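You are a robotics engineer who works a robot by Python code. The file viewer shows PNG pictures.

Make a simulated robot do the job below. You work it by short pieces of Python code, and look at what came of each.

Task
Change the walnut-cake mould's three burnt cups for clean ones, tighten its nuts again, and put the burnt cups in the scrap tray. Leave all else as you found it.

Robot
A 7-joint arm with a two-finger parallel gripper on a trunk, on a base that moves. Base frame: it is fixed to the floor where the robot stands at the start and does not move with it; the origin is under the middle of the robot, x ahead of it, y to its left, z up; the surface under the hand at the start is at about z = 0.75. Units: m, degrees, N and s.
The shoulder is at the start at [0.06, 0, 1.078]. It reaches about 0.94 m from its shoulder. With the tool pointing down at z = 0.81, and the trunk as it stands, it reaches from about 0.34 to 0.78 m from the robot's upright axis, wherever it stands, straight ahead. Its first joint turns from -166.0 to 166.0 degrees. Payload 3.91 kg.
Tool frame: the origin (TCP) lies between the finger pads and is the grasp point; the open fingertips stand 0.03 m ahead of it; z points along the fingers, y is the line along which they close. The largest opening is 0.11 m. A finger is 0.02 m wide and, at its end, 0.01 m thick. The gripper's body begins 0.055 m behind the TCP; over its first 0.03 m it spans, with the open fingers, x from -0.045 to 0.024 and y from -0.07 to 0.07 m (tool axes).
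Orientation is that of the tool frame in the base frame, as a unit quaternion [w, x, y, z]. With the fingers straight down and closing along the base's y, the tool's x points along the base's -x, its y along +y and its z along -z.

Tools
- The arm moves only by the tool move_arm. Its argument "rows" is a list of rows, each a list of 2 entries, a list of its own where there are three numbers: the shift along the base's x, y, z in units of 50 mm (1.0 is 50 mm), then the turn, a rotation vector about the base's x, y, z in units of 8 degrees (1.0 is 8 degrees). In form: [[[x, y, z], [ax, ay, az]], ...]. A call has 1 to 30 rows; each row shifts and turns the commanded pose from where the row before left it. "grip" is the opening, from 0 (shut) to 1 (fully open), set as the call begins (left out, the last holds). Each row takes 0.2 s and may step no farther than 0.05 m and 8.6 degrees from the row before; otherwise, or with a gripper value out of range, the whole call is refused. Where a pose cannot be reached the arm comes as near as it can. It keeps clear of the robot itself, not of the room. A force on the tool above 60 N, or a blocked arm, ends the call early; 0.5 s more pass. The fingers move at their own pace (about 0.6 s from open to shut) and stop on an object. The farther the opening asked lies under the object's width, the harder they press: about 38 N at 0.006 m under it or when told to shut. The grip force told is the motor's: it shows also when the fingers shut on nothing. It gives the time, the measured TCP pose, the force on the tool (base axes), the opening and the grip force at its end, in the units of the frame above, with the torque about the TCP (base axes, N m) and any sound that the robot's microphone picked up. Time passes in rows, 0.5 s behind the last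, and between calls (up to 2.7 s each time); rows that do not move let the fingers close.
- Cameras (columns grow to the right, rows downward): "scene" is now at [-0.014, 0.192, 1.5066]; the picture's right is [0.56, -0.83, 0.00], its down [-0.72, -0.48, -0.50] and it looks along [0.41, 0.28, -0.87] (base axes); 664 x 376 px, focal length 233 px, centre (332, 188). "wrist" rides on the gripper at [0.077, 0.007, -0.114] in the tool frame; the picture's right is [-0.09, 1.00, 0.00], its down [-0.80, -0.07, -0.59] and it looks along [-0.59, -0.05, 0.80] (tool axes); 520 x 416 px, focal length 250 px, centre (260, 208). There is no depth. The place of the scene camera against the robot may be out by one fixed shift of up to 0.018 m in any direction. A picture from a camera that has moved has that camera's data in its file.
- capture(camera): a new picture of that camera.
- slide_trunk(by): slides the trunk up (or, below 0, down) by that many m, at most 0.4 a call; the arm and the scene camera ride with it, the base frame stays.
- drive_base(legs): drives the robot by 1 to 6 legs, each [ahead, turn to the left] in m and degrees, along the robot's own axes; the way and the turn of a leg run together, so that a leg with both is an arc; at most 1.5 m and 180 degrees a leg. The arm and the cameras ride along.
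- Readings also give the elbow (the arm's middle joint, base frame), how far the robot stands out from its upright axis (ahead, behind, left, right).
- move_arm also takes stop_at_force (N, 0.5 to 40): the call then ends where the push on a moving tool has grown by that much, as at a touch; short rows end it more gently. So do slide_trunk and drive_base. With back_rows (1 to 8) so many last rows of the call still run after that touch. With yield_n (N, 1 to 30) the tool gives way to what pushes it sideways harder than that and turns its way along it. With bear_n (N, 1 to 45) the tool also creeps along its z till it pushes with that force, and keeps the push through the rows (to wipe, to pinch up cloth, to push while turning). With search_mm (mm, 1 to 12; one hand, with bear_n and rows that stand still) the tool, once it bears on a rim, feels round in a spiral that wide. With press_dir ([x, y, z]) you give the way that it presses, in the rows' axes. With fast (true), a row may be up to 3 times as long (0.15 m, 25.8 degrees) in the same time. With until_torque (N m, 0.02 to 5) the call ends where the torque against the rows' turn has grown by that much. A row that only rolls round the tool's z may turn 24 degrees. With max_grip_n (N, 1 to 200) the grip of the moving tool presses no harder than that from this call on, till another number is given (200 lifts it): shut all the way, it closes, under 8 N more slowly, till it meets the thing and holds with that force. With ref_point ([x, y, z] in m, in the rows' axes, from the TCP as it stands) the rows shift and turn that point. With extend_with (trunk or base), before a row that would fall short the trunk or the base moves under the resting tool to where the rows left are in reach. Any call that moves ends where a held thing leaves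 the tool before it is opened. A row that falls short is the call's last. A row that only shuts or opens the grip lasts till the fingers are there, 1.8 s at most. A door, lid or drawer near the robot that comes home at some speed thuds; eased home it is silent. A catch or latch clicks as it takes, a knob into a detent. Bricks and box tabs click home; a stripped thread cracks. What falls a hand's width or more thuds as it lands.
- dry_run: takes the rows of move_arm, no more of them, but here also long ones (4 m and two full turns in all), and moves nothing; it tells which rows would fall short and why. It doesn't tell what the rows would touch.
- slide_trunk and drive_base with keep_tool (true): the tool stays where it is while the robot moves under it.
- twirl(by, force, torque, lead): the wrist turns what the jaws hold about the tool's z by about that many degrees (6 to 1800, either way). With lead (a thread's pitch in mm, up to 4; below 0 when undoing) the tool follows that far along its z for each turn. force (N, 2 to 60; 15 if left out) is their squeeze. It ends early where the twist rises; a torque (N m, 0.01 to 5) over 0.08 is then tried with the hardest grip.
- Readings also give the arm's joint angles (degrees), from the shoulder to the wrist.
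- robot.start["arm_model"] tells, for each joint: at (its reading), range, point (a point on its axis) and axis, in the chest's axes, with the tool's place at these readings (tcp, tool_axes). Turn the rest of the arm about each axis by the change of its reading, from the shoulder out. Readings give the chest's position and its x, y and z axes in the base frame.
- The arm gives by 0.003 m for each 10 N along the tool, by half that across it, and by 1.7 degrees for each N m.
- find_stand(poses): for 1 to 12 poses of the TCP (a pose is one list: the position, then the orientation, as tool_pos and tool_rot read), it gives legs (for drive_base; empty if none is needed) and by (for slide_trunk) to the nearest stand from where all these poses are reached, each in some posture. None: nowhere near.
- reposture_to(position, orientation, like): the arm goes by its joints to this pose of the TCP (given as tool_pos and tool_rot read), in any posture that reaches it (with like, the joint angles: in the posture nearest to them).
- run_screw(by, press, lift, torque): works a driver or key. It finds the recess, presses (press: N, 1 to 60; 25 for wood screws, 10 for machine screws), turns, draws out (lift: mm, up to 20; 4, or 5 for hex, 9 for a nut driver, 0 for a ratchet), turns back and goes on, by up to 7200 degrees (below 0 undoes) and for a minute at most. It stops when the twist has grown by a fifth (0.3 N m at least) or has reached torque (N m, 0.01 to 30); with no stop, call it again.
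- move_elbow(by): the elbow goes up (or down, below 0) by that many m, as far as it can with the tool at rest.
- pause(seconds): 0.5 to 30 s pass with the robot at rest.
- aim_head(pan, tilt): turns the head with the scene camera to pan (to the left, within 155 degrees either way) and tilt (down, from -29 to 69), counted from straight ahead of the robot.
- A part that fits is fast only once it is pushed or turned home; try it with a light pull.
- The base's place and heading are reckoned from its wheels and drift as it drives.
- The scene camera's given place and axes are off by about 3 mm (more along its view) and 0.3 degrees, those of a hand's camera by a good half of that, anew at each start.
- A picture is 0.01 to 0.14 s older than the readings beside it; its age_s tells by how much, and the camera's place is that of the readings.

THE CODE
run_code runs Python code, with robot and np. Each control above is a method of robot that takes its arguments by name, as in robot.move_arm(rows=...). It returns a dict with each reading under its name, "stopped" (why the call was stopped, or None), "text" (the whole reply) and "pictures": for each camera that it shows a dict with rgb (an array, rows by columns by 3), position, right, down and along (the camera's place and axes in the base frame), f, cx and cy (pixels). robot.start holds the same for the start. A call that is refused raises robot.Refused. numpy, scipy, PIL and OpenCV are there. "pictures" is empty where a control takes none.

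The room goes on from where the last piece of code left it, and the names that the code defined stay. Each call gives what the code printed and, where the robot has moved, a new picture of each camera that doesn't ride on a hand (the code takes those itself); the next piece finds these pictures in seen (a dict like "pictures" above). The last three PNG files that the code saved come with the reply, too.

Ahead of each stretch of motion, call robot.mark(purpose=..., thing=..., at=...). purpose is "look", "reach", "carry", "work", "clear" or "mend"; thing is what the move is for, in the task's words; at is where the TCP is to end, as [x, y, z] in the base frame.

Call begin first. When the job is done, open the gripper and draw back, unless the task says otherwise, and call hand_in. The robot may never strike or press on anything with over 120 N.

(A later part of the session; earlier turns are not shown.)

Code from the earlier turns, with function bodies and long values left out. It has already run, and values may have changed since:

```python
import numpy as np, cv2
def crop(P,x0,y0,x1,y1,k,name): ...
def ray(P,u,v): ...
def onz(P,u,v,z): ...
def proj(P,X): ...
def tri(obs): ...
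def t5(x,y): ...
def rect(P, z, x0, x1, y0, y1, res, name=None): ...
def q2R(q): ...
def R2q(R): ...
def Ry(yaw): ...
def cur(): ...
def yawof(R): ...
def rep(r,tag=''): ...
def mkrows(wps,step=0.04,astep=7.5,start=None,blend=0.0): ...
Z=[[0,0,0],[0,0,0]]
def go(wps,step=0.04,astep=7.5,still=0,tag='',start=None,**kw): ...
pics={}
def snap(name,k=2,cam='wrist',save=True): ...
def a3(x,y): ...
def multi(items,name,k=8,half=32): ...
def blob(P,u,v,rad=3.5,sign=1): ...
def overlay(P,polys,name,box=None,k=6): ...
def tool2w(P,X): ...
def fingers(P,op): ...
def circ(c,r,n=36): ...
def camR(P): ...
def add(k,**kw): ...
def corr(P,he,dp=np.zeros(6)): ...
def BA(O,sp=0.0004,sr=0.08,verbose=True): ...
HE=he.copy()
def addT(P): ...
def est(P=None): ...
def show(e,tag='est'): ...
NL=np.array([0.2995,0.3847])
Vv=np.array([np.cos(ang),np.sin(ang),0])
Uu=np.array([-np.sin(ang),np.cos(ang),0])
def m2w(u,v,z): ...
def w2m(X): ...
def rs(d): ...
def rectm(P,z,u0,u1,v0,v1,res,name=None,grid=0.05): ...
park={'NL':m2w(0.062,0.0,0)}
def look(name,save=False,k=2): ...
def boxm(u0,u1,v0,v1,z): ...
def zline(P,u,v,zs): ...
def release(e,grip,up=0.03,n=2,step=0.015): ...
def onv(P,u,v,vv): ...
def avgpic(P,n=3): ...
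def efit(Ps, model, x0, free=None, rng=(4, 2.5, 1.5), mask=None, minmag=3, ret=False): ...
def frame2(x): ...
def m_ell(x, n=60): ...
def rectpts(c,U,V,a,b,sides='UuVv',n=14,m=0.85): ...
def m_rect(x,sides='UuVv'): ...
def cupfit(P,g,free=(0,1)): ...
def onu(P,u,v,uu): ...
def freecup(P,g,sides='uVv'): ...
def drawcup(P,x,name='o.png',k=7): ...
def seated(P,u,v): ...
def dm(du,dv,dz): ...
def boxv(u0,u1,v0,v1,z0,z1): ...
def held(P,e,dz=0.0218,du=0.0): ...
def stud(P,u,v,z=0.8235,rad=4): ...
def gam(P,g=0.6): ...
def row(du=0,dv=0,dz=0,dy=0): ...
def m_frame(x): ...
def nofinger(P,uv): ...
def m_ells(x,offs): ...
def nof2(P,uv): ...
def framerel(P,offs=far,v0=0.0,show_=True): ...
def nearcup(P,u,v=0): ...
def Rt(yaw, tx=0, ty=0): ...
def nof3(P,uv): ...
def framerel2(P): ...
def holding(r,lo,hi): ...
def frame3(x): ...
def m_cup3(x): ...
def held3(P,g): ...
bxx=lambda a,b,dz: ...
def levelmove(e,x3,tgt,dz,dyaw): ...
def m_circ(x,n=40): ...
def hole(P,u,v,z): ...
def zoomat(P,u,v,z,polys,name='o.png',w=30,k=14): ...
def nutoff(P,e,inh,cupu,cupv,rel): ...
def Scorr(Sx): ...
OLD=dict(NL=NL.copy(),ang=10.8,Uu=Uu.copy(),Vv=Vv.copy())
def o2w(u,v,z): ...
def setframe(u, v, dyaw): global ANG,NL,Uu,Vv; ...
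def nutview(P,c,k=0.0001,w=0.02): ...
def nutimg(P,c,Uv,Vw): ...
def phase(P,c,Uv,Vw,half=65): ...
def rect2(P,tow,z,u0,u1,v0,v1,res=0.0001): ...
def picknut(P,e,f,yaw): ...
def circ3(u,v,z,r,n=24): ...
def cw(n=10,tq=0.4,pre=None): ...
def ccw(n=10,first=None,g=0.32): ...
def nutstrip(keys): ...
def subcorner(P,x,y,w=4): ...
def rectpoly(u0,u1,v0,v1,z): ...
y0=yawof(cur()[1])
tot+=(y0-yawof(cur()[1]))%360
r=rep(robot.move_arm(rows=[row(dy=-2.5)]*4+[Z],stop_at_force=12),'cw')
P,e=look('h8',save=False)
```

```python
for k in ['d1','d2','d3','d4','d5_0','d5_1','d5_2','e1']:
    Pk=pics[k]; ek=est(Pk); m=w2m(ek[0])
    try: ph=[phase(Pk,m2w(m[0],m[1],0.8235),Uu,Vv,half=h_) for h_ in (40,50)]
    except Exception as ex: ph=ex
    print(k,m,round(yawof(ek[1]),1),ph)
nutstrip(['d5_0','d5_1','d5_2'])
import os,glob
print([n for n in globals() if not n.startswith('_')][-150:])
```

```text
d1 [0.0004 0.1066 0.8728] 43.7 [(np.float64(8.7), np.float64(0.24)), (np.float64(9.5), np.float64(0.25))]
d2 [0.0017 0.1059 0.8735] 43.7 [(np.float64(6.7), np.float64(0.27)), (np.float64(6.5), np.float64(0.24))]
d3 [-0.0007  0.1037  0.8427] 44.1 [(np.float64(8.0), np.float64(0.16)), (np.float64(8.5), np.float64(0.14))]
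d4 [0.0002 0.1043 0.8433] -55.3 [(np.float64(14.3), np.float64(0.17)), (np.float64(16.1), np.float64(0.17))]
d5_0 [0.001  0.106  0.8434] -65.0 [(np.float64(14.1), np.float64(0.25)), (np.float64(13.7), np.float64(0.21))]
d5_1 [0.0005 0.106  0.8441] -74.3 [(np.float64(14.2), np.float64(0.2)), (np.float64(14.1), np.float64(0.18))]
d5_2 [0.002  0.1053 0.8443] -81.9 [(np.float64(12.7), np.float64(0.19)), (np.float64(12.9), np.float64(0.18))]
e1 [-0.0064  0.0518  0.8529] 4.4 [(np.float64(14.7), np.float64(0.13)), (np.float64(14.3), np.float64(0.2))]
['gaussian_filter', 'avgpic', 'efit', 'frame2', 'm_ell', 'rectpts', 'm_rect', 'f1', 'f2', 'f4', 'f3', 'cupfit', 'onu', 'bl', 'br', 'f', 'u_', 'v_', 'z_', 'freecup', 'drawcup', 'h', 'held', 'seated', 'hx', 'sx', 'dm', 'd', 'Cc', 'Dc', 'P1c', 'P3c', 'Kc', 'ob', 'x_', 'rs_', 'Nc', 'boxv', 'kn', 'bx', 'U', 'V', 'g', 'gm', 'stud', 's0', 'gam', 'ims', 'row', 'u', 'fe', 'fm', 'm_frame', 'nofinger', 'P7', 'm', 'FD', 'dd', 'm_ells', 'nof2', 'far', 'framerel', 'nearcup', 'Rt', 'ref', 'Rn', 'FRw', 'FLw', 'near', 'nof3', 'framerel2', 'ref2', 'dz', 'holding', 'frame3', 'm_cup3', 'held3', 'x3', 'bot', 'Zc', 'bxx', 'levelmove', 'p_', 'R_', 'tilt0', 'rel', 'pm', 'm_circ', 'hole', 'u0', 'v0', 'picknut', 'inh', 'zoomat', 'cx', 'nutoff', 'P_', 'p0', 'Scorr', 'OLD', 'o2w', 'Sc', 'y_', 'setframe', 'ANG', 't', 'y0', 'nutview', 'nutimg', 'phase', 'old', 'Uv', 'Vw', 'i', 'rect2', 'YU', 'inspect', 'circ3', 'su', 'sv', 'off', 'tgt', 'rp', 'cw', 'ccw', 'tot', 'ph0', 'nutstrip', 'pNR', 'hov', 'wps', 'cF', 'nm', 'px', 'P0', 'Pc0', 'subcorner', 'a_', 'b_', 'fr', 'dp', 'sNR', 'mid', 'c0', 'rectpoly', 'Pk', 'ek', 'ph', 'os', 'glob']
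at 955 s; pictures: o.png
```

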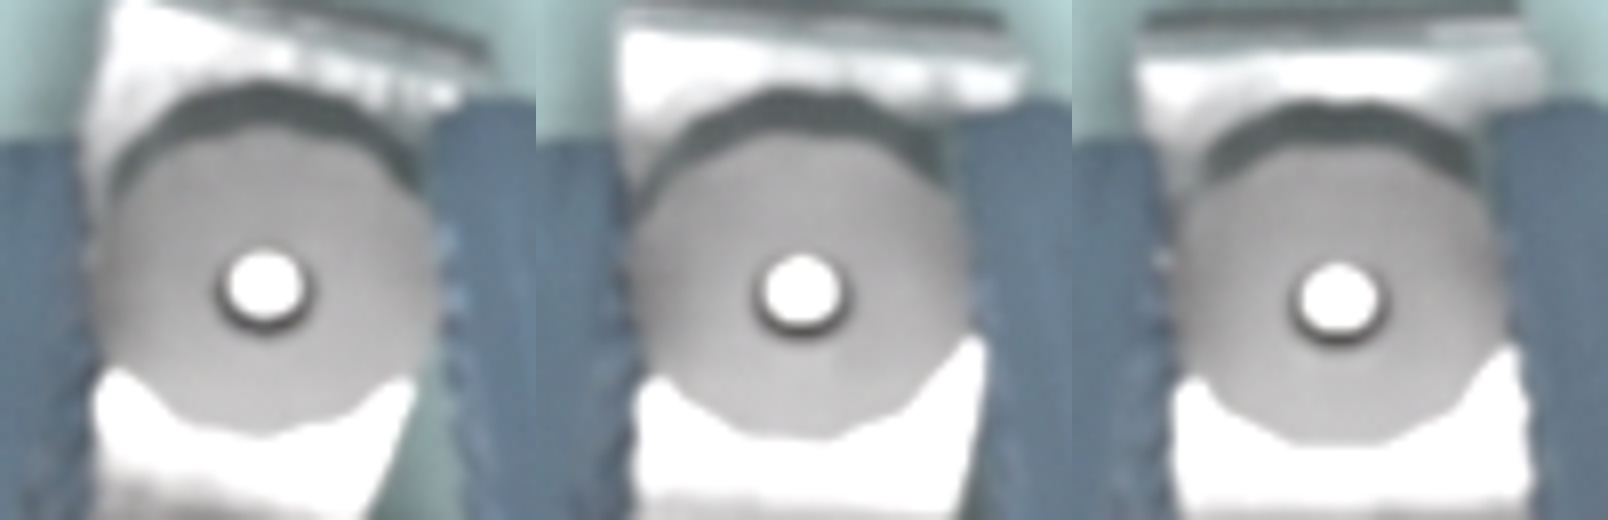

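```python
for i in range(2):
    r=rep(robot.move_arm(rows=[row(dy=-3)]*6+[Z],stop_at_force=12),'cw')
    P,e=look('h9_%d'%i,save=False); avgpic(P); print(w2m(e[0]),r['joint angles']); print('phase',[phase(P,m2w(-0.302,0.001,0.8235),Uu,Vv,half=h_) for h_ in (30,40,50)])
    if r['stopped'] or r['moment'][2]>0.55 or r['opening']>0.0262: break
```

```text
cw t=956.4 pos [0.3437 0.0692 0.8428] yaw -173.1 z [ 0.0001 -0.002  -1.    ] F [1.1, -3.1, 0.0] M [0.03, 0.02, 0.49] open 0.0263 gf 38.4 stop None
    joints allow a turn about the tool's z of : [60.0, -360.0]
h9_0 [0.3453 0.0684 0.8426] yaw -173.07 [-0.0016 -0.0018 -1.    ]
[-0.303   0.0007  0.8426] [-55.5, 39.3, -46.2, 144.6, 78.4, 27.7, 112.6]
phase [(np.float64(4.5), np.float64(0.16)), (np.float64(4.4), np.float64(0.17)), (np.float64(4.9), np.float64(0.19))]
at 956 s; pictures: scene
```

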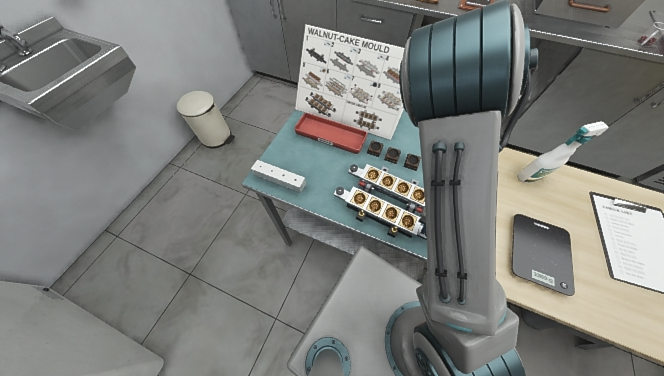

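```python
robot.mark(purpose='clear',thing='near right nut',at=(e[0]+[0,0,0.03]).tolist())
e1=release(e,0.32,up=0.03,n=1,step=0.015)
robot.mark(purpose='reach',thing='far right nut',at=m2w(-0.3353,0.132,0.833).tolist())
r=go([(m2w(-0.33,0.112,0.882),-65),(m2w(-0.3353,0.132,0.872),-45)],step=0.03,astep=8.4,start=e1,still=1,grip=0.38)
print(r['joint angles'],r['elbow'])
P,e=look('i0',save=True); avgpic(P); print(w2m(e[0]))
f=hole(P,-0.3353,0.132,0.812); print('nut',f)
sFR=stud(P,-0.3019,0.106); print('stud',sFR)
print(efit(corr(P,HE),m_ell,[-0.2305,0.105,0.832,0,0.0183,0.0218],[0,1,2],rng=(4,2,1.5)))
```

```text
release t=957.7 pos [0.3432 0.0699 0.8734] yaw -173.8 z [-0.002  -0.0001 -1.    ] F [0.2, -0.3, -0.5] M [0.01, 0.0, 0.02] open 0.0356 gf 0.1 stop None
    joints allow a turn about the tool's z of : [60.0, -360.0]
 t=961.4 pos [0.4775 0.0499 0.8729] yaw -45.5 z [ 0.0018 -0.0008 -1.    ] F [0.3, 0.1, -0.3] M [-0.02, 0.0, 0.0] open 0.0412 gf 0.0 stop None
    joints allow a turn about the tool's z of : [180.0, -280.0]
[-29.8, 35.9, -27.6, 122.1, 33.5, 29.3, 22.5] [0.2823, 0.1099, 1.363]
i0 [0.4778 0.0495 0.8716] yaw -45.58 [ 0.0021 -0.     -1.    ]
[-0.3344  0.1309  0.8716]
nut (array([-0.3355,  0.1319,  0.812 ,  0.0039]), np.float64(0.006546804006605374), 40)
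stud [-0.301   0.1095  0.8235]
(array([-0.2318,  0.1033,  0.8323,  0.    ,  0.0183,  0.0218]), np.float64(0.03239935310800434), 15)
at 961 s; pictures: scene, i0.png
```

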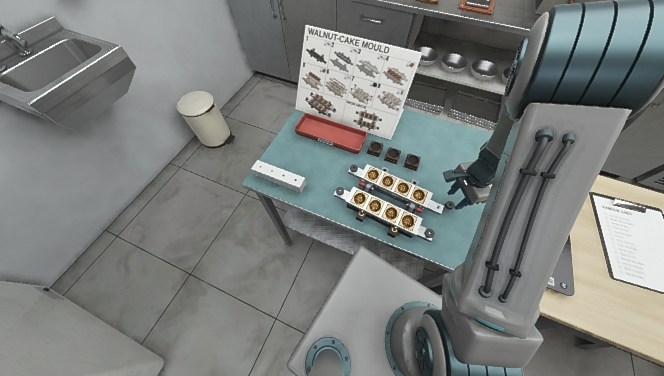

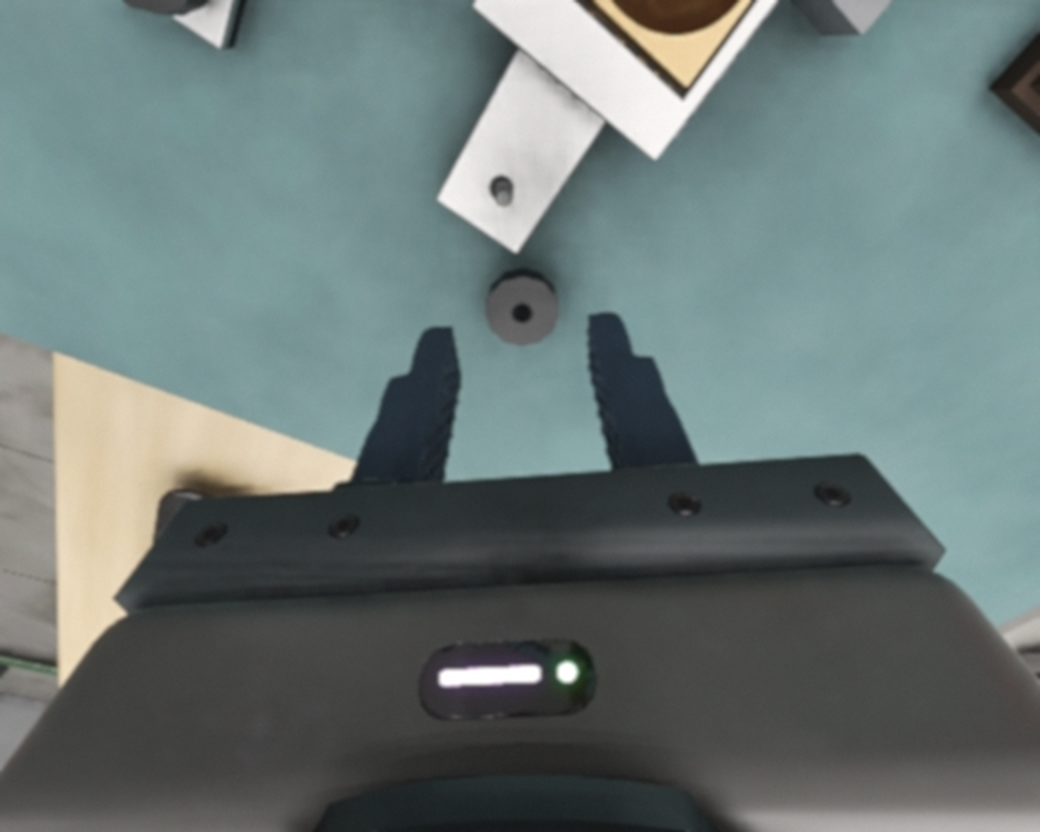

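```python
P0=P; Pc0=corr(P0,HE)
print('tip',w2m(onz(Pc0,503/2,197/2,0.8235)),'base',w2m(onz(Pc0,501/2,187/2,0.8115)))
feat={}
for nm,px,z in [('tabA',(438,199),0.8105),('tabB',(516,253),0.8105),('frA',(474,7),0.834),('frB',(655,159),0.834),('cupB',(684,97),0.833)]:
    a=subcorner(P0,px[0]/2,px[1]/2,3); feat[nm]=w2m(onz(Pc0,*a,z)); print(nm,a*2,feat[nm])
zoomat(P0,-0.3025,0.1045,0.82,[circ3(-0.3025,0.1045,0.8235,0.002),circ3(-0.3025,0.1045,0.8105,0.004)],'o.png',w=20,k=20)
P,e,inh=picknut(P,e,f,-45); print(w2m(e[0])); crop(P,0,0,520,416,2,'pick.png')
```

```text
tip [-0.3026  0.1026  0.8235] base [-0.3028  0.1017  0.8115]
tabA [437.3507 199.4137] [-0.3178  0.0863  0.8105]
tabB [516.4388 253.5881] [-0.3183  0.118   0.8105]
frA [473.5725   6.871 ] [-0.2688  0.0731  0.834 ]
frB [655.0588 159.9954] [-0.2693  0.1311  0.834 ]
cupB [682.9271 100.0251] [-0.2548  0.1278  0.833 ]
 t=963.2 pos [0.4806 0.0486 0.8347] yaw -45.3 z [ 0.0029 -0.0034 -1.    ] F [-0.1, -0.9, 0.5] M [0.02, 0.02, 0.01] open 0.0412 gf 0.1 stop None
    joints allow a turn about the tool's z of : [180.0, -280.0]
 t=964.8 pos [0.4808 0.0482 0.8348] yaw -45.3 z [ 0.0026  0.0011 -1.    ] F [0.6, -0.6, 1.0] M [0.01, 0.0, -0.03] open 0.0267 gf 18.4 stop None
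    mean force : [0.05, 0.02, 0.23]
    joints allow a turn about the tool's z of : [180.0, -280.0]
pick [0.4812 0.0479 0.8342] yaw -45.17 [ 0.0018  0.0001 -1.    ]
nut (array([-0.3364,  0.1341,  0.812 ,  0.004 ]), np.float64(0.11383118862366486), 40) in tool [-0.     -0.0001  0.0222]
[-0.3363  0.1341  0.8342]
at 965 s; pictures: scene, o.png, pick.png
```

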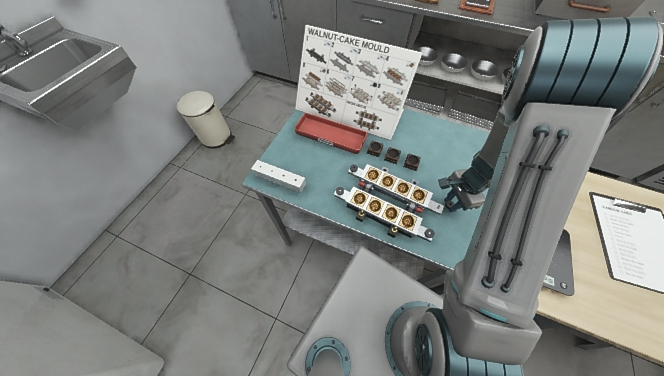

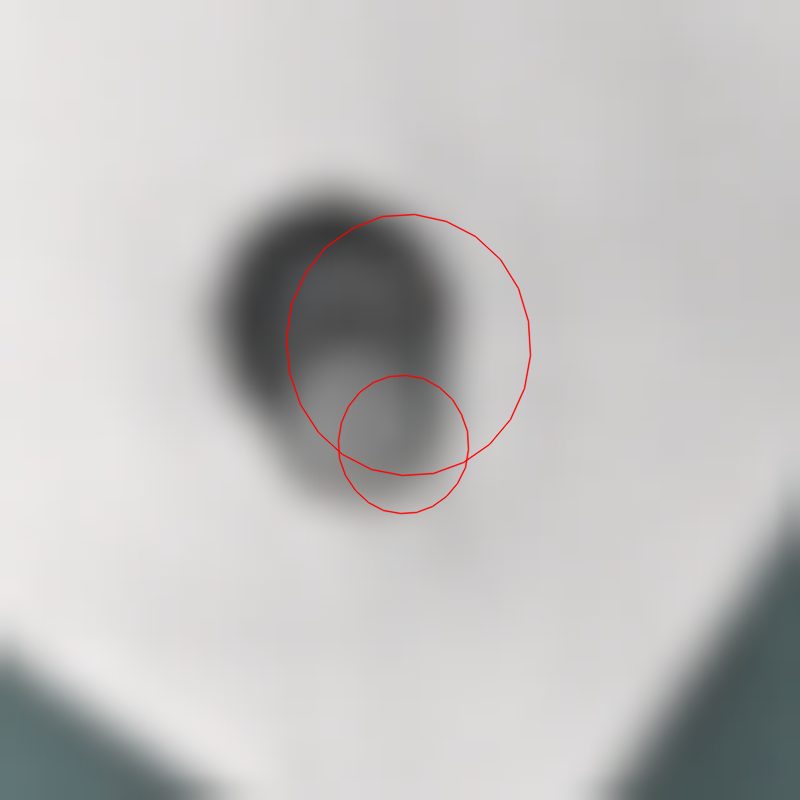

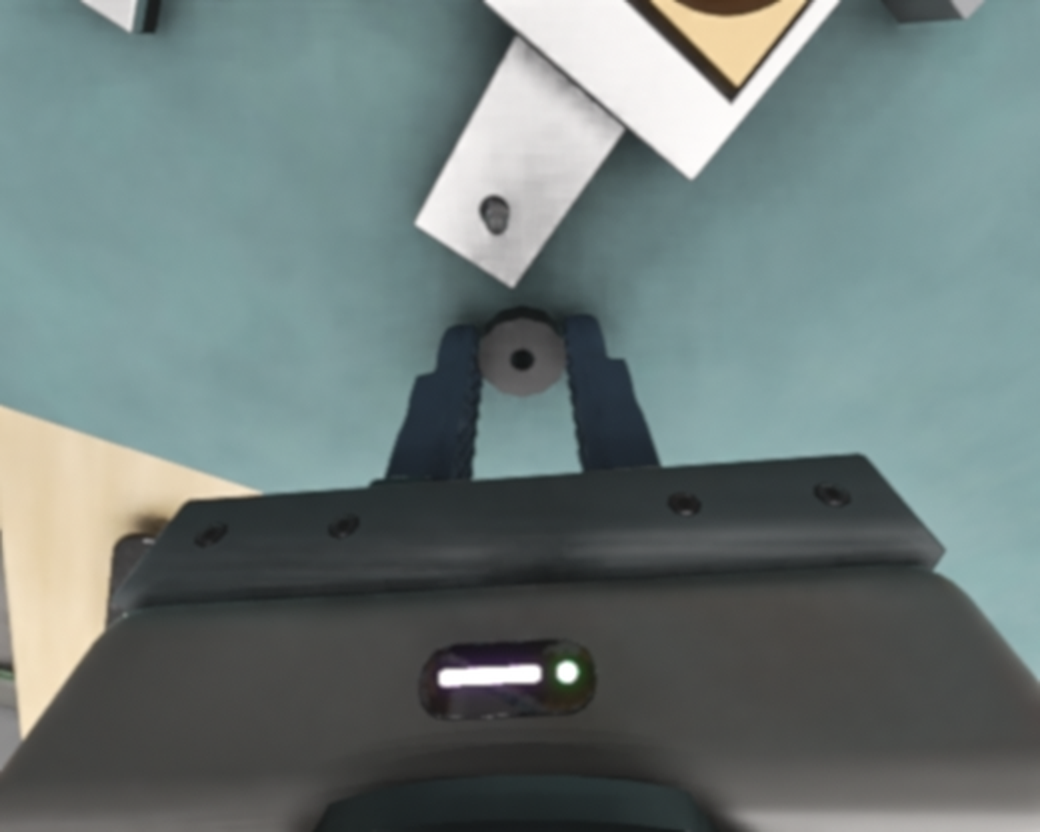

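```python
Pc=corr(P,HE); s_=w2m(onz(Pc,497/2,224/2,0.8235)); print(s_)
Rn=Ry(-45)
tgt=m2w(-0.3033,0.1046,0.8275)-Rn.apply(inh+[0,0,0.0125]); print(w2m(tgt))
robot.mark(purpose='carry',thing='far right nut',at=(tgt-[0,0,0.012]).tolist())
mid=e[0]+[0,0,0.032]+0.15*(tgt-e[0])*[1,1,0]
r=go([(e[0]+[0,0,0.014],None,0.015),(mid,None,0.02),(tgt+[0,0,0.006]-0.18*(tgt-e[0])*[1,1,0],-45,0.02),(tgt,-45,0.012)],start=e,still=1)
assert holding(r,0.024,0.029)
P,e=look('i1',save=True); avgpic(P); print(w2m(e[0]))
d=nutoff(P,e,inh,-0.2318,0.1045,(-0.0709,-0.0002))
```

```text
[-0.3031  0.1038  0.8235]
[-0.3032  0.1047  0.8622]
 t=966.4 pos [0.4477 0.0801 0.8626] yaw -45.3 z [ 0.0026  0.0011 -1.    ] F [0.0, -0.2, -0.8] M [0.0, -0.02, -0.01] open 0.0267 gf 18.2 stop None
    joints allow a turn about the tool's z of : [180.0, -290.0]
i1 [0.4478 0.0798 0.8629] yaw -45.32 [ 0.0013  0.0015 -1.    ]
[-0.3014  0.1039  0.8629]
cup (array([-0.2313,  0.104 ,  0.8331,  0.    ,  0.0183,  0.0218]), np.float64(0.017468140233970215), 60) nut bottom [-0.3014  0.1038  0.8272] hole [-0.3014  0.1038] off [-0.0007 -0.0001 -0.0031]
at 966 s; pictures: scene, i1.png
```

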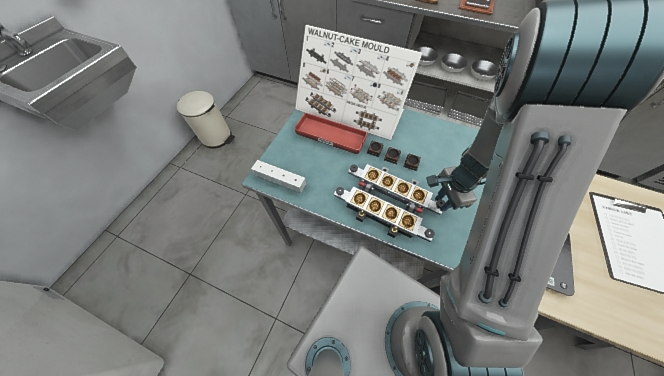

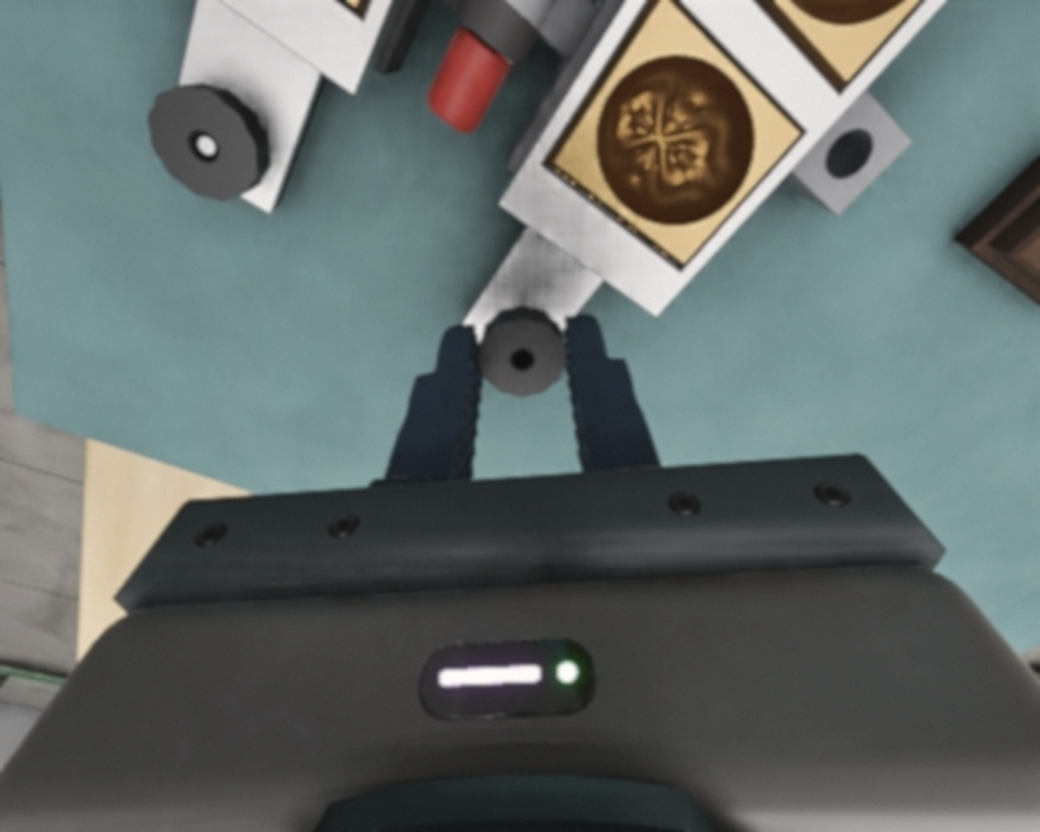

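```python
a=subcorner(P,657/2,316/2,3); print('frB',w2m(onz(corr(P,HE),*a,0.8348)),feat['frB'])
r=rep(robot.move_arm(rows=[row(-0.0006,-0.0003,-0.001)]+[Z]*15,bear_n=3.5))
P,e=look('i2',save=False); avgpic(P); print(w2m(e[0]))
d=nutoff(P,e,inh,-0.2318,0.1045,(-0.0709,-0.0002))
```

```text
frB [-0.2684  0.1316  0.8348] [-0.2693  0.1311  0.834 ]
 t=969.8 pos [0.4465 0.0781 0.8497] yaw -45.3 z [ 0.0026  0.0011 -1.    ] F [-0.8, -0.6, 2.5] M [-0.05, 0.05, -0.03] open 0.0265 gf 18.7 stop None
    mean force : [-0.17, -0.23, 0.41]
    joints allow a turn about the tool's z of : [180.0, -290.0]
i2 [0.4482 0.078  0.8506] yaw -45.35 [ 0.0013  0.0027 -1.    ]
[-0.3032  0.104   0.8506]
cup (array([-0.2317,  0.1041,  0.8333,  0.    ,  0.0183,  0.0218]), np.float64(0.007785811061088744), 60) nut bottom [-0.3032  0.104   0.8148] hole [-0.3035  0.1043] off [ 0.0006 -0.0002  0.0095]
at 970 s; pictures: scene
```

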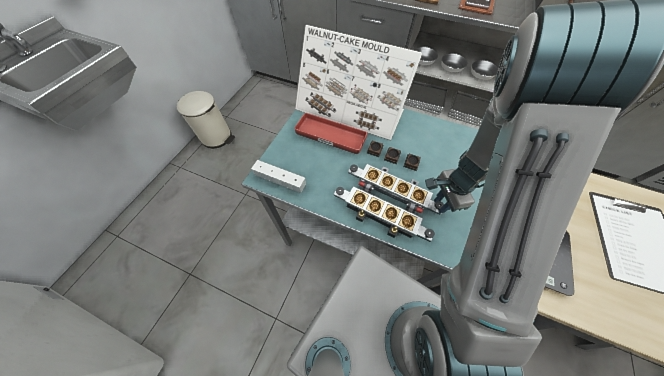

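```python
robot.mark(purpose='work',thing='far right nut',at=m2w(-0.303,0.104,0.844).tolist())
r=rep(robot.move_arm(rows=[Z]+[row(dy=-24)]*4+[Z],bear_n=3,until_torque=0.3))
print(r['joint angles'],r['elbow']); assert not r['stopped']
rows=[Z]+[row(0,0,-0.004,8)]+[row(dy=24)]*11
r=rep(robot.move_arm(rows=rows,grip=0.32,stop_at_force=8))
print(r['joint angles'],r['elbow'])
P,e=look('i3',save=True); avgpic(P); print(w2m(e[0]))
h=hole(P,-0.303,0.104,0.8275); print(h, e[1].inv().apply(m2w(*h[0][:3])-e[0]))
```

```text
t=971.6 pos [0.4463 0.0781 0.8495] yaw -141.4 z [ 0.0031  0.0032 -1.    ] F [0.4, 0.4, -0.2] M [-0.01, -0.03, 0.02] open 0.0265 gf 17.9 stop None
    joints allow a turn about the tool's z of : [80.0, -360.0]
[-47.9, 43.2, -43.6, 126.9, 59.4, 33.4, 99.9] [0.2631, 0.1869, 1.3361]
 t=974.7 pos [0.4472 0.0776 0.8457] yaw 131.2 z [ 0. -0. -1.] F [0.8, -0.4, 0.3] M [0.0, -0.01, -0.01] open 0.0354 gf 0.0 stop None
    joints allow a turn about the tool's z of : [350.0, -110.0]
[3.1, 35.6, 16.9, 126.7, -27.9, 21.2, -94.1] [0.3114, -0.0027, 1.3671]
i3 [0.4476 0.0773 0.8465] yaw 131.09 [ 0.0008 -0.0009 -1.    ]
[-0.3039  0.1034  0.8465]
(array([-0.3027,  0.1014,  0.8275,  0.0026]), np.float64(0.19430975712945575), 35) [-0.0021  0.0009  0.019 ]
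at 975 s; pictures: scene, i3.png
```

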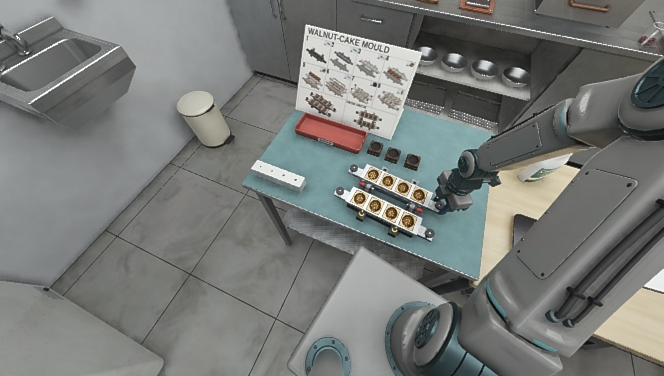

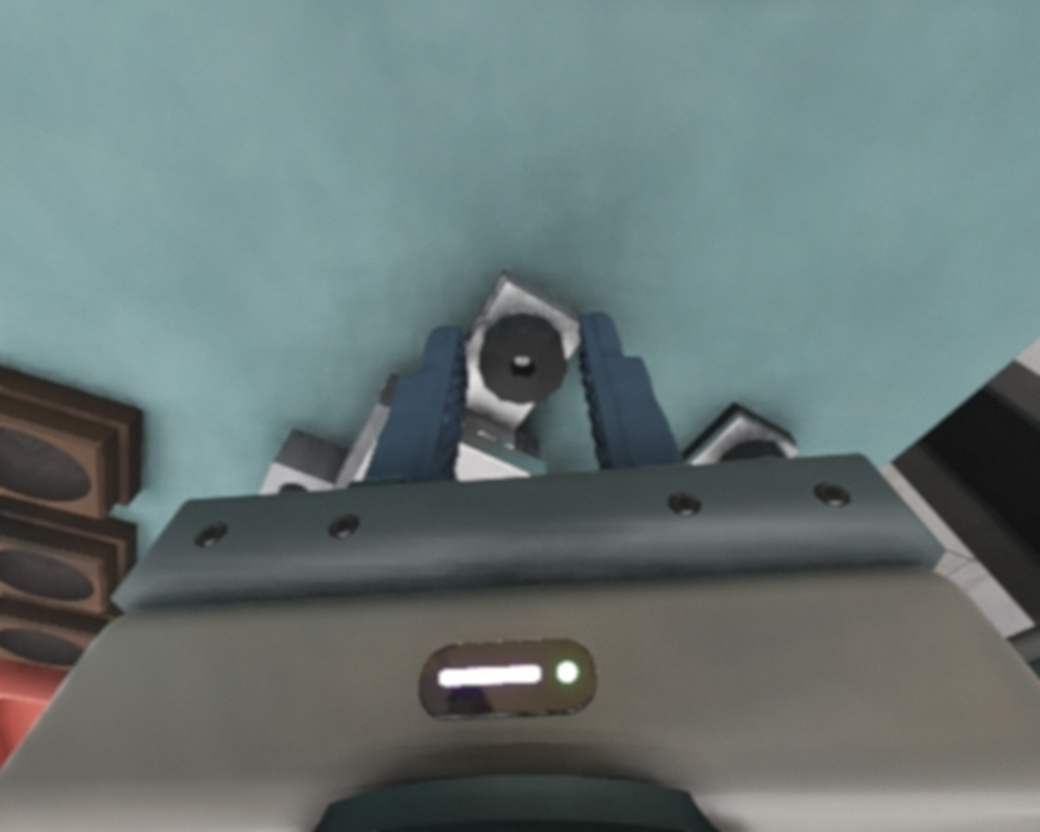

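```python
tot=96
for i in range(5):
    if i:
        r=ccw(11) if i!=1 else rep(robot.move_arm(rows=[Z,row(0,0,-0.0017,8)]+[row(dy=25.6-1.6)]*10+[row(dy=16)],grip=0.32,stop_at_force=8),'back')
        if r['stopped']: break
    y0=yawof(cur()[1])
    r=cw(11)
    tot+=(y0-yawof(cur()[1]))%360
    print('total',tot,r['joint angles'])
    P,e=look('i4_%d'%i,save=False)
    if r['stopped'] or np.hypot(*r['contact_force'][:2])>8: break
    if i==1: nutstrip(['i4_0','i4_1'])
print(w2m(e[0])); crop(P,0,0,520,416,2,'i4.png'); nutstrip([k for k in ['i4_0','i4_2','i4_4'] if k in pics])
```

```text
cw t=977.8 pos [0.4477 0.0789 0.8451] yaw -133.3 z [ 0.001   0.0026 -1.    ] F [1.6, 0.8, -0.3] M [-0.03, -0.01, -0.06] open 0.0265 gf 37.4 stop None
    joints allow a turn about the tool's z of : [90.0, -360.0]
total 360.5578626832926 [-45.9, 42.8, -41.0, 126.9, 58.4, 31.7, 92.6]
i4_0 [0.4481 0.0776 0.8451] yaw -133.34 [ 0.0032  0.0024 -1.    ]
back t=981.1 pos [0.4465 0.079  0.8446] yaw 131.2 z [ 0.0002 -0.0045 -1.    ] F [0.3, -0.3, 0.7] M [0.0, 0.01, 0.0] open 0.0358 gf 0.0 stop None
    joints allow a turn about the tool's z of : [350.0, -110.0]
cw t=984.2 pos [0.4475 0.078  0.843 ] yaw -133.3 z [ 0.0018  0.0008 -1.    ] F [-1.6, -1.9, -0.7] M [0.01, 0.0, 0.0] open 0.0252 gf 37.1 stop None
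    joints allow a turn about the tool's z of : [90.0, -360.0]
total 625.1158851800301 [-46.1, 43.4, -41.2, 126.7, 58.9, 32.0, 92.4]
i4_1 [0.4478 0.0776 0.8436] yaw -133.30 [ 0.0002  0.0013 -1.    ]
back t=987.3 pos [0.4466 0.0797 0.8446] yaw 131.1 z [ 0.001  -0.0026 -1.    ] F [-0.2, -0.4, 0.0] M [-0.04, 0.01, -0.03] open 0.0351 gf 0.1 stop None
    joints allow a turn about the tool's z of : [350.0, -110.0]
cw t=990.5 pos [0.4465 0.0774 0.8438] yaw -133.1 z [ 0.  0. -1.] F [-2.1, -1.7, 0.2] M [0.09, -0.07, 0.01] open 0.0252 gf 38.3 stop None
    joints allow a turn about the tool's z of : [90.0, -360.0]
total 889.2661062686728 [-46.4, 43.4, -41.7, 126.9, 59.3, 32.2, 91.8]
i4_2 [0.4469 0.0763 0.8437] yaw -133.08 [ 0.0016 -0.0002 -1.    ]
back t=993.6 pos [0.4474 0.0792 0.8438] yaw 131.1 z [ 0.0002 -0.0045 -1.    ] F [0.2, -0.2, 0.1] M [-0.01, 0.01, 0.0] open 0.0354 gf 0.0 stop None
    joints allow a turn about the tool's z of : [350.0, -110.0]
cw t=996.7 pos [0.4474 0.0789 0.8433] yaw -133.3 z [ 0.0029  0.0034 -1.    ] F [-3.5, -2.0, -1.7] M [-0.03, 0.02, 0.01] open 0.0251 gf 38.0 stop None
    joints allow a turn about the tool's z of : [90.0, -360.0]
total 1153.6724824895146 [-47.3, 43.9, -42.8, 126.8, 60.6, 32.9, 91.1]
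i4_3 [0.4474 0.0777 0.8429] yaw -133.41 [ 0.0033  0.0032 -1.    ]
back t=999.8 pos [0.4462 0.0786 0.8426] yaw 131.2 z [-0.0017 -0.0036 -1.    ] F [0.6, 0.0, -0.5] M [-0.01, 0.0, 0.0] open 0.0351 gf 0.1 stop None
    joints allow a turn about the tool's z of : [350.0, -110.0]
cw t=1003.0 pos [0.4463 0.0792 0.8419] yaw -133.3 z [ 0.0037  0.0016 -1.    ] F [-0.7, -1.6, 0.0] M [0.03, 0.03, -0.03] open 0.025 gf 37.9 stop None
    joints allow a turn about the tool's z of : [90.0, -360.0]
total 1418.2302720059909 [-47.0, 43.7, -42.3, 126.9, 60.2, 32.4, 91.2]
i4_4 [0.4476 0.0764 0.8429] yaw -133.18 [ 0.0031 -0.0011 -1.    ]
[-0.3048  0.1033  0.8429]
at 1003 s; pictures: scene, i4.png, o.png
```

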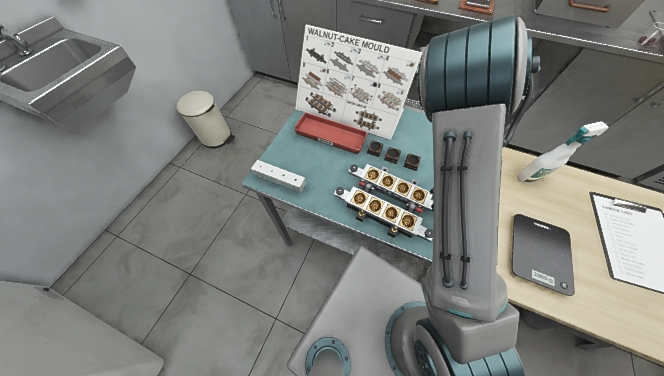

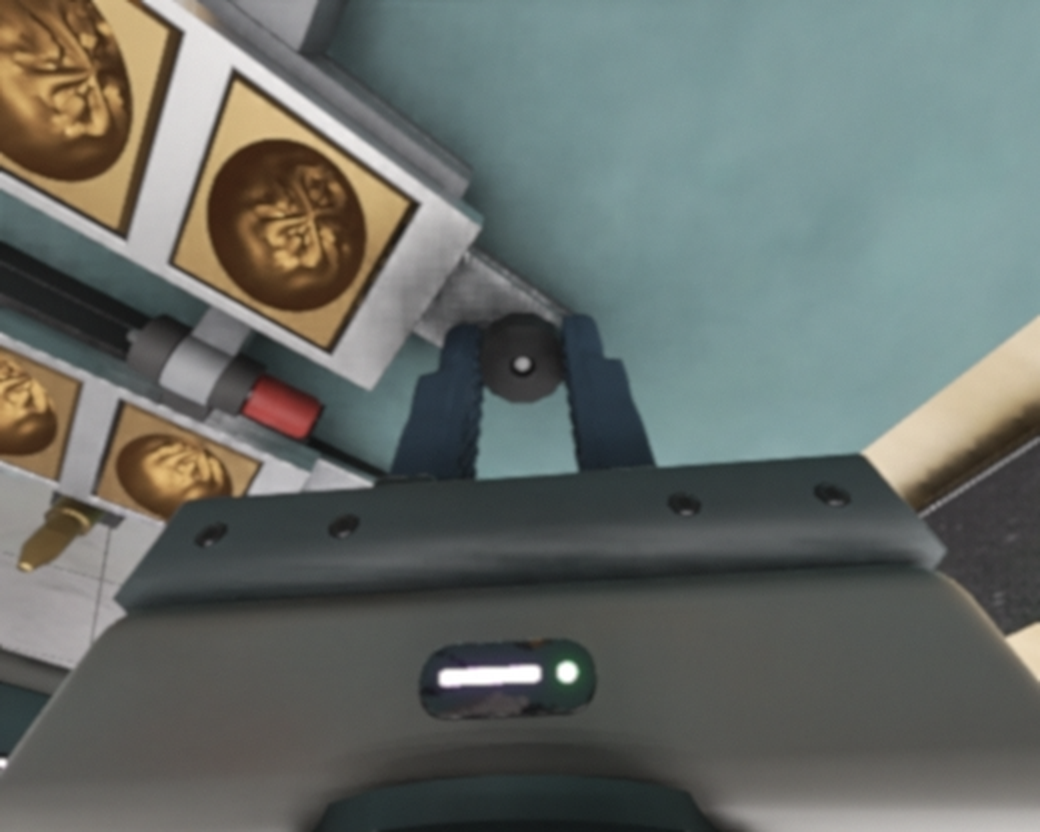

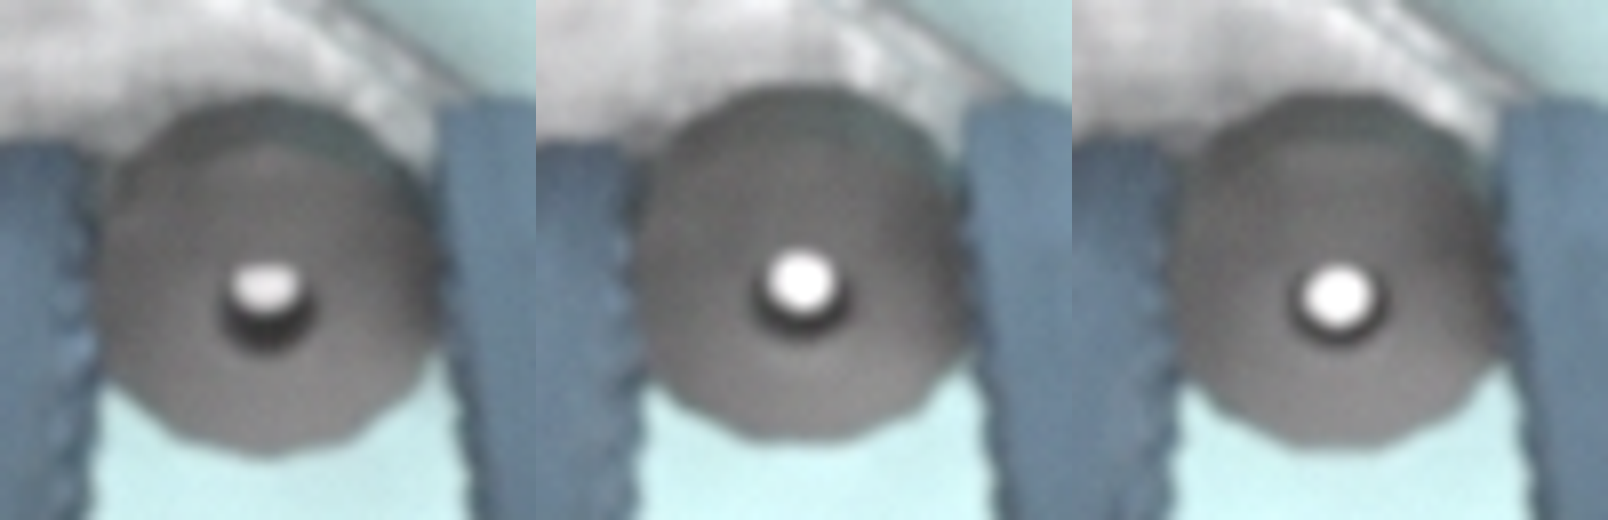

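```python
r=ccw(11)
y0=yawof(cur()[1])
r=rep(robot.move_arm(rows=[Z]+[row(dy=-24)]*3+[row(dy=-8)]*23,grip=0.0,max_grip_n=200,until_torque=0.45,stop_at_force=12),'cw')
tot+=(y0-yawof(cur()[1]))%360; print(tot)
P,e=look('i5',save=False); avgpic(P); print(w2m(e[0]));print('phase',[phase(P,m2w(-0.303,0.104,0.8235),Uu,Vv,half=h_) for h_ in (30,40,50)])
if r['stopped'] and 'torque' in r['stopped']:
    r=rep(robot.move_arm(rows=[row(dy=-3)]*13+[Z],stop_at_force=12),'snug')
    P,e=look('i6',save=True); avgpic(P); print(w2m(e[0]),r['joint angles']); print('phase',[phase(P,m2w(-0.303,0.104,0.8235),Uu,Vv,half=h_) for h_ in (30,40,50)])
```

```text
back t=1006.2 pos [0.4467 0.0797 0.8424] yaw 131.1 z [-0.0008 -0.0018 -1.    ] F [0.4, 0.8, 0.1] M [-0.01, -0.04, 0.0] open 0.0351 gf 0.1 stop None
    joints allow a turn about the tool's z of : [350.0, -110.0]
cw t=1011.9 pos [0.4475 0.0775 0.8429] yaw -3.0 z [-0.0019  0.0021 -1.    ] F [0.5, -0.4, 0.1] M [0.01, 0.0, -0.01] open 0.0258 gf 38.3 stop stopped in row 13: the torque grew by the amount asked; the commanded pose is now the measured one
    joints allow a turn about the tool's z of : [220.0, -250.0]
    stopped in row 13 : the torque grew by the amount asked; the commanded pose is now the measured one
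1552.2830565301085
i5 [0.4482 0.0785 0.8431] yaw -2.97 [-0.0005  0.0015 -1.    ]
[-0.3027  0.1041  0.8431]
phase [(np.float64(4.3), np.float64(0.21)), (np.float64(4.8), np.float64(0.21)), (np.float64(5.1), np.float64(0.2))]
snug t=1015.3 pos [0.4454 0.0786 0.8425] yaw -41.7 z [-0.0063  0.0003 -1.    ] F [-1.1, -1.1, 0.4] M [0.0, 0.04, 0.23] open 0.0267 gf 37.7 stop None
    joints allow a turn about the tool's z of : [180.0, -290.0]
i6 [0.4463 0.0788 0.843 ] yaw -41.72 [-0.0028 -0.0009 -1.    ]
[-0.3022  0.1023  0.843 ] [-30.8, 37.1, -22.6, 126.7, 37.1, 22.7, 19.3]
phase [(np.float64(4.3), np.float64(0.19)), (np.float64(3.4), np.float64(0.23)), (np.float64(3.1), np.float64(0.23))]
at 1015 s; pictures: scene, i6.png
```

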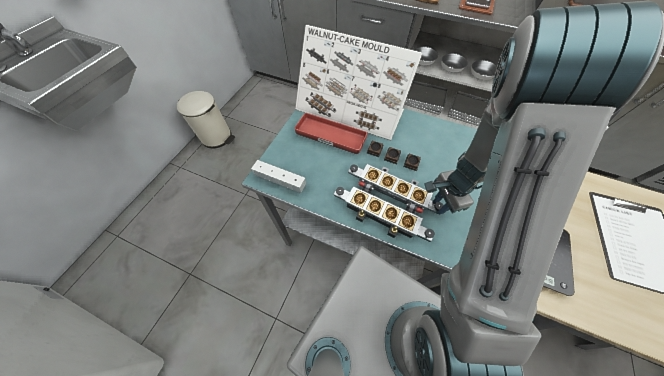

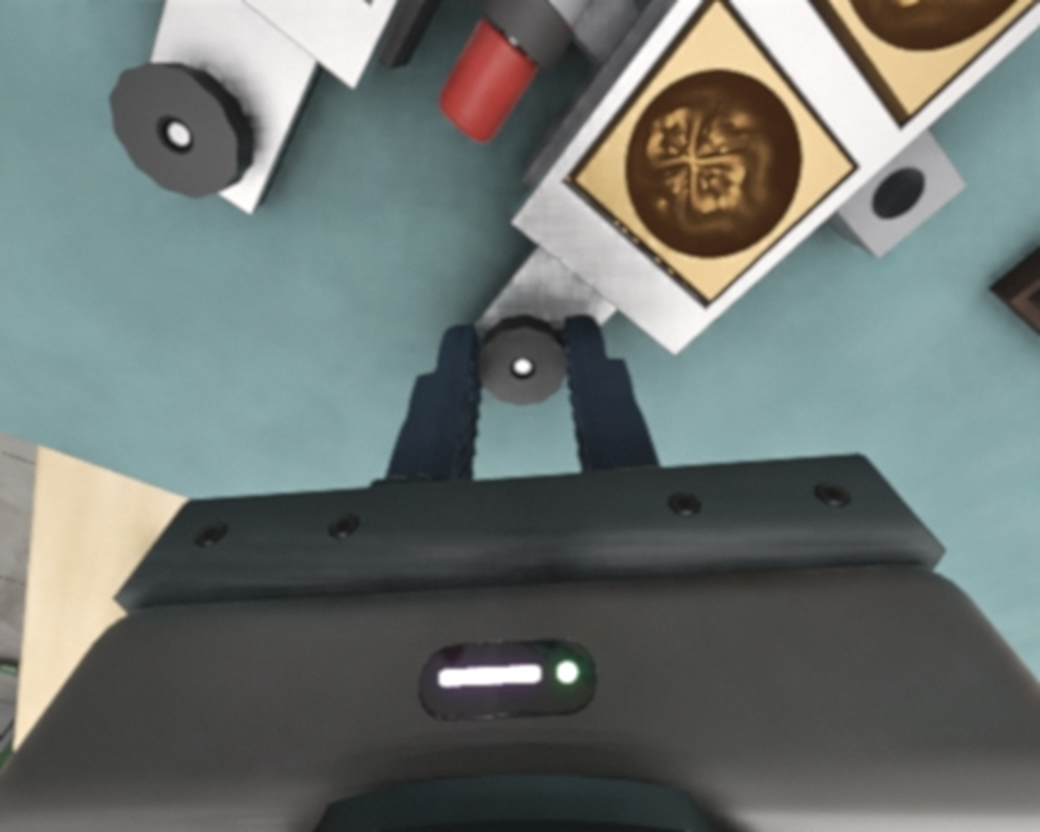

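```python
for i,n in enumerate((10,4,4)):
    r=rep(robot.move_arm(rows=[row(dy=-3)]*n+[Z],stop_at_force=12),'snug')
    P,e=look('i7_%d'%i,save=False); avgpic(P); print('phase',[phase(P,m2w(-0.303,0.104,0.8235),Uu,Vv,half=h_) for h_ in (30,40,50)])
    if r['stopped'] or r['moment'][2]>0.48: break
```

```text
snug t=1017.7 pos [0.4462 0.0783 0.8432] yaw -71.6 z [-0.0053  0.0063 -1.    ] F [-1.1, 0.1, -0.6] M [-0.06, 0.01, -0.01] open 0.0254 gf 38.5 stop None
    joints allow a turn about the tool's z of : [150.0, -320.0]
i7_0 [0.4476 0.0787 0.8431] yaw -71.68 [-0.0039  0.0043 -1.    ]
phase [(np.float64(3.7), np.float64(0.34)), (np.float64(3.8), np.float64(0.32)), (np.float64(3.8), np.float64(0.28))]
snug t=1018.9 pos [0.4462 0.0781 0.8432] yaw -82.7 z [-0.0015  0.0013 -1.    ] F [-2.1, 2.1, 0.2] M [0.02, 0.03, 0.57] open 0.0254 gf 38.1 stop None
    joints allow a turn about the tool's z of : [140.0, -330.0]
i7_1 [0.4483 0.0781 0.8427] yaw -82.74 [-0.     -0.0002 -1.    ]
phase [(np.float64(25.5), np.float64(0.19)), (np.float64(25.6), np.float64(0.21)), (np.float64(26.5), np.float64(0.19))]
at 1019 s; pictures: scene
```

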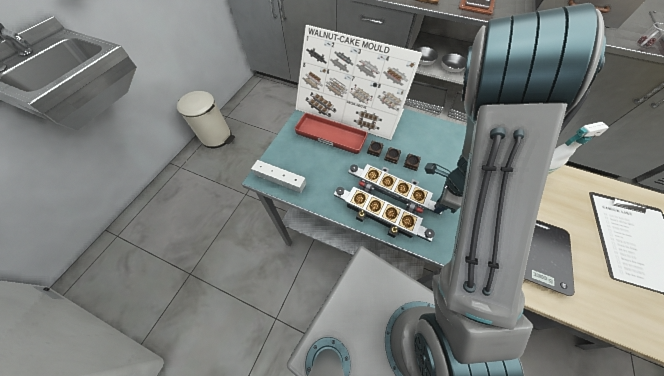

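```python
print(OLD)
for k,uv in dict(b3=(-0.067,0.241),b1=(-0.136,0.235),b2=(-0.210,0.235)).items(): print(k,o2w(*uv,0.8227),park[k][0],w2m(o2w(*uv,0.8227)))
for u in (0.025,0.09,0.15,0.19): X=o2w(u,0.255,0.845); print(u,X,np.hypot(*X[:2]))
S=seen['scene']; crop(S,280,95,450,200,6,'o.png')
```

```text
{'NL': array([0.2995, 0.3847]), 'ang': 10.8, 'Uu': array([-0.1874,  0.9823,  0.    ]), 'Vv': array([0.9823, 0.1874, 0.    ])}
b3 [0.5488 0.364  0.8227] [0.5464 0.3785 0.845 ] [-0.028   0.2313  0.8227]
b1 [0.5558 0.2951 0.8227] [0.5558 0.2971 0.8452] [-0.0972  0.2318  0.8227]
b2 [0.5697 0.2225 0.8227] [0.5729 0.2049 0.8438] [-0.1709  0.2387  0.8227]
0.025 [0.5453 0.457  0.845 ] 0.7115024370809802
0.09 [0.5331 0.5209 0.845 ] 0.7453456877080401
0.15 [0.5219 0.5798 0.845 ] 0.7800974415939329
0.19 [0.5144 0.6191 0.845 ] 0.8049181539214728
at 1019 s; pictures: o.png
```

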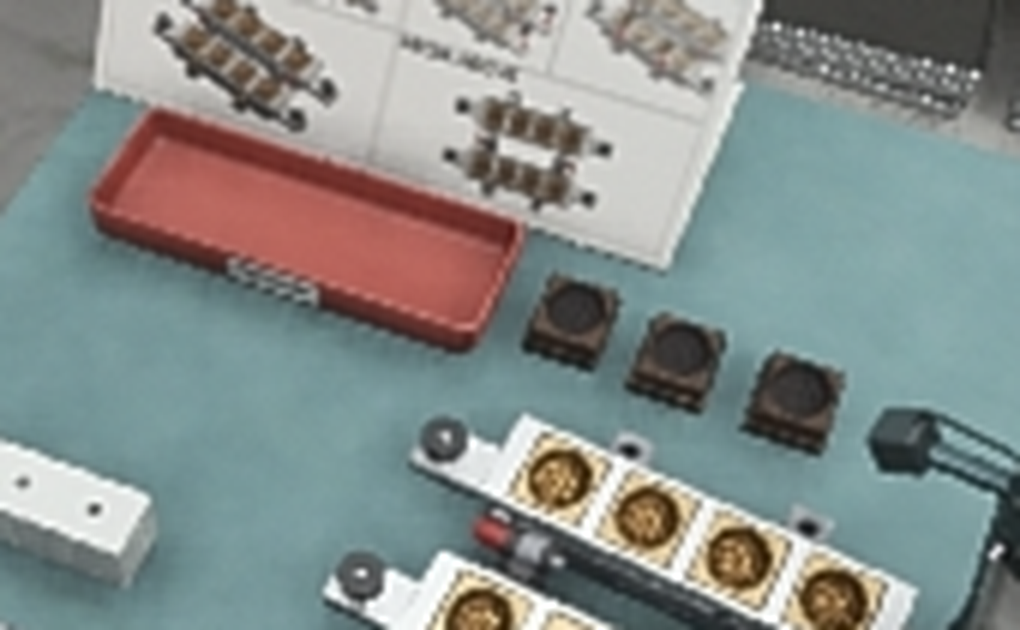

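```python
MOULD=dict(NL=NL.copy(),Uu=Uu.copy(),Vv=Vv.copy(),ANG=ANG)
NL,Uu,Vv,ANG=OLD['NL'].copy(),OLD['Uu'].copy(),OLD['Vv'].copy(),10.8
try:
    Sc=Scorr(S) if False else S
    for px in [(152,110),(526,222),(472,335),(88,200)]: print(w2m(onz(S,280+px[0]/6,95+px[1]/6,0.828)))
    for px in [(578,305),(681,345),(799,387)]: print('cup',w2m(onz(S,280+px[0]/6,95+px[1]/6,0.8227)))
except Exception as ex: print(ex)
YB=-79.2
robot.mark(purpose='clear',thing='far right nut',at=(e[0]+[0,0,0.03]).tolist())
e1=release(e,0.32,up=0.03,n=1,step=0.015)
robot.mark(purpose='reach',thing='burnt cup',at=m2w(-0.210,0.235,0.8445).tolist())
r=go([(0.5*(e1[0]+m2w(-0.210,0.235,0.88))+[0,0,0.012],-81),(m2w(-0.210,0.235,0.88),YB)],step=0.035,start=e1,still=1,grip=0.62)
print(r['joint angles'],r['elbow'])
P,e=look('j0',save=True); avgpic(P); print(w2m(e[0]))
x,hh=freecup(P,[-0.210,0.235,0.8227,0]); drawcup(P,x)
```

```text
[0.2594 0.2927 0.828 ]
[-0.0083  0.2959  0.828 ]
[-0.0076  0.1951  0.828 ]
[0.2611 0.202  0.828 ]
cup [-0.0597  0.2478  0.8227]
cup [-0.1277  0.2424  0.8227]
cup [-0.2021  0.2393  0.8227]
release t=1020.9 pos [0.4485 0.0785 0.872 ] yaw -84.0 z [ 0.  0. -1.] F [0.4, -0.6, -0.3] M [0.0, 0.01, 0.0] open 0.0351 gf 0.0 stop None
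    joints allow a turn about the tool's z of : [140.0, -330.0]
 t=1022.7 pos [0.5682 0.2232 0.8801] yaw -80.3 z [ 0.  0. -1.] F [1.0, 0.3, 0.2] M [0.03, 0.02, 0.01] open 0.0682 gf 0.1 stop None
    joints allow a turn about the tool's z of : [110.0, -320.0]
[-49.3, 51.3, -38.0, 93.6, 39.3, 49.2, 75.5] [0.2867, 0.2228, 1.2913]
j0 [0.5689 0.2236 0.8804] yaw -80.41 [ 0.0016 -0.0007 -1.    ]
[-0.2087  0.2345  0.8804]
ell (array([-0.209 ,  0.236 ,  0.8227, -0.4673,  0.0183,  0.0218]), np.float64(0.12063113246563906), 55)
ell z (array([-0.2088,  0.236 ,  0.8233, -0.3675,  0.0183,  0.0218]), np.float64(0.024259580096441063), 55)
flange (array([-0.209 ,  0.2361,  0.8127,  0.0446,  0.025 ,  0.0277]), np.float64(0.09463745379270176), 28)
at 1023 s; pictures: scene, j0.png, o.png
```

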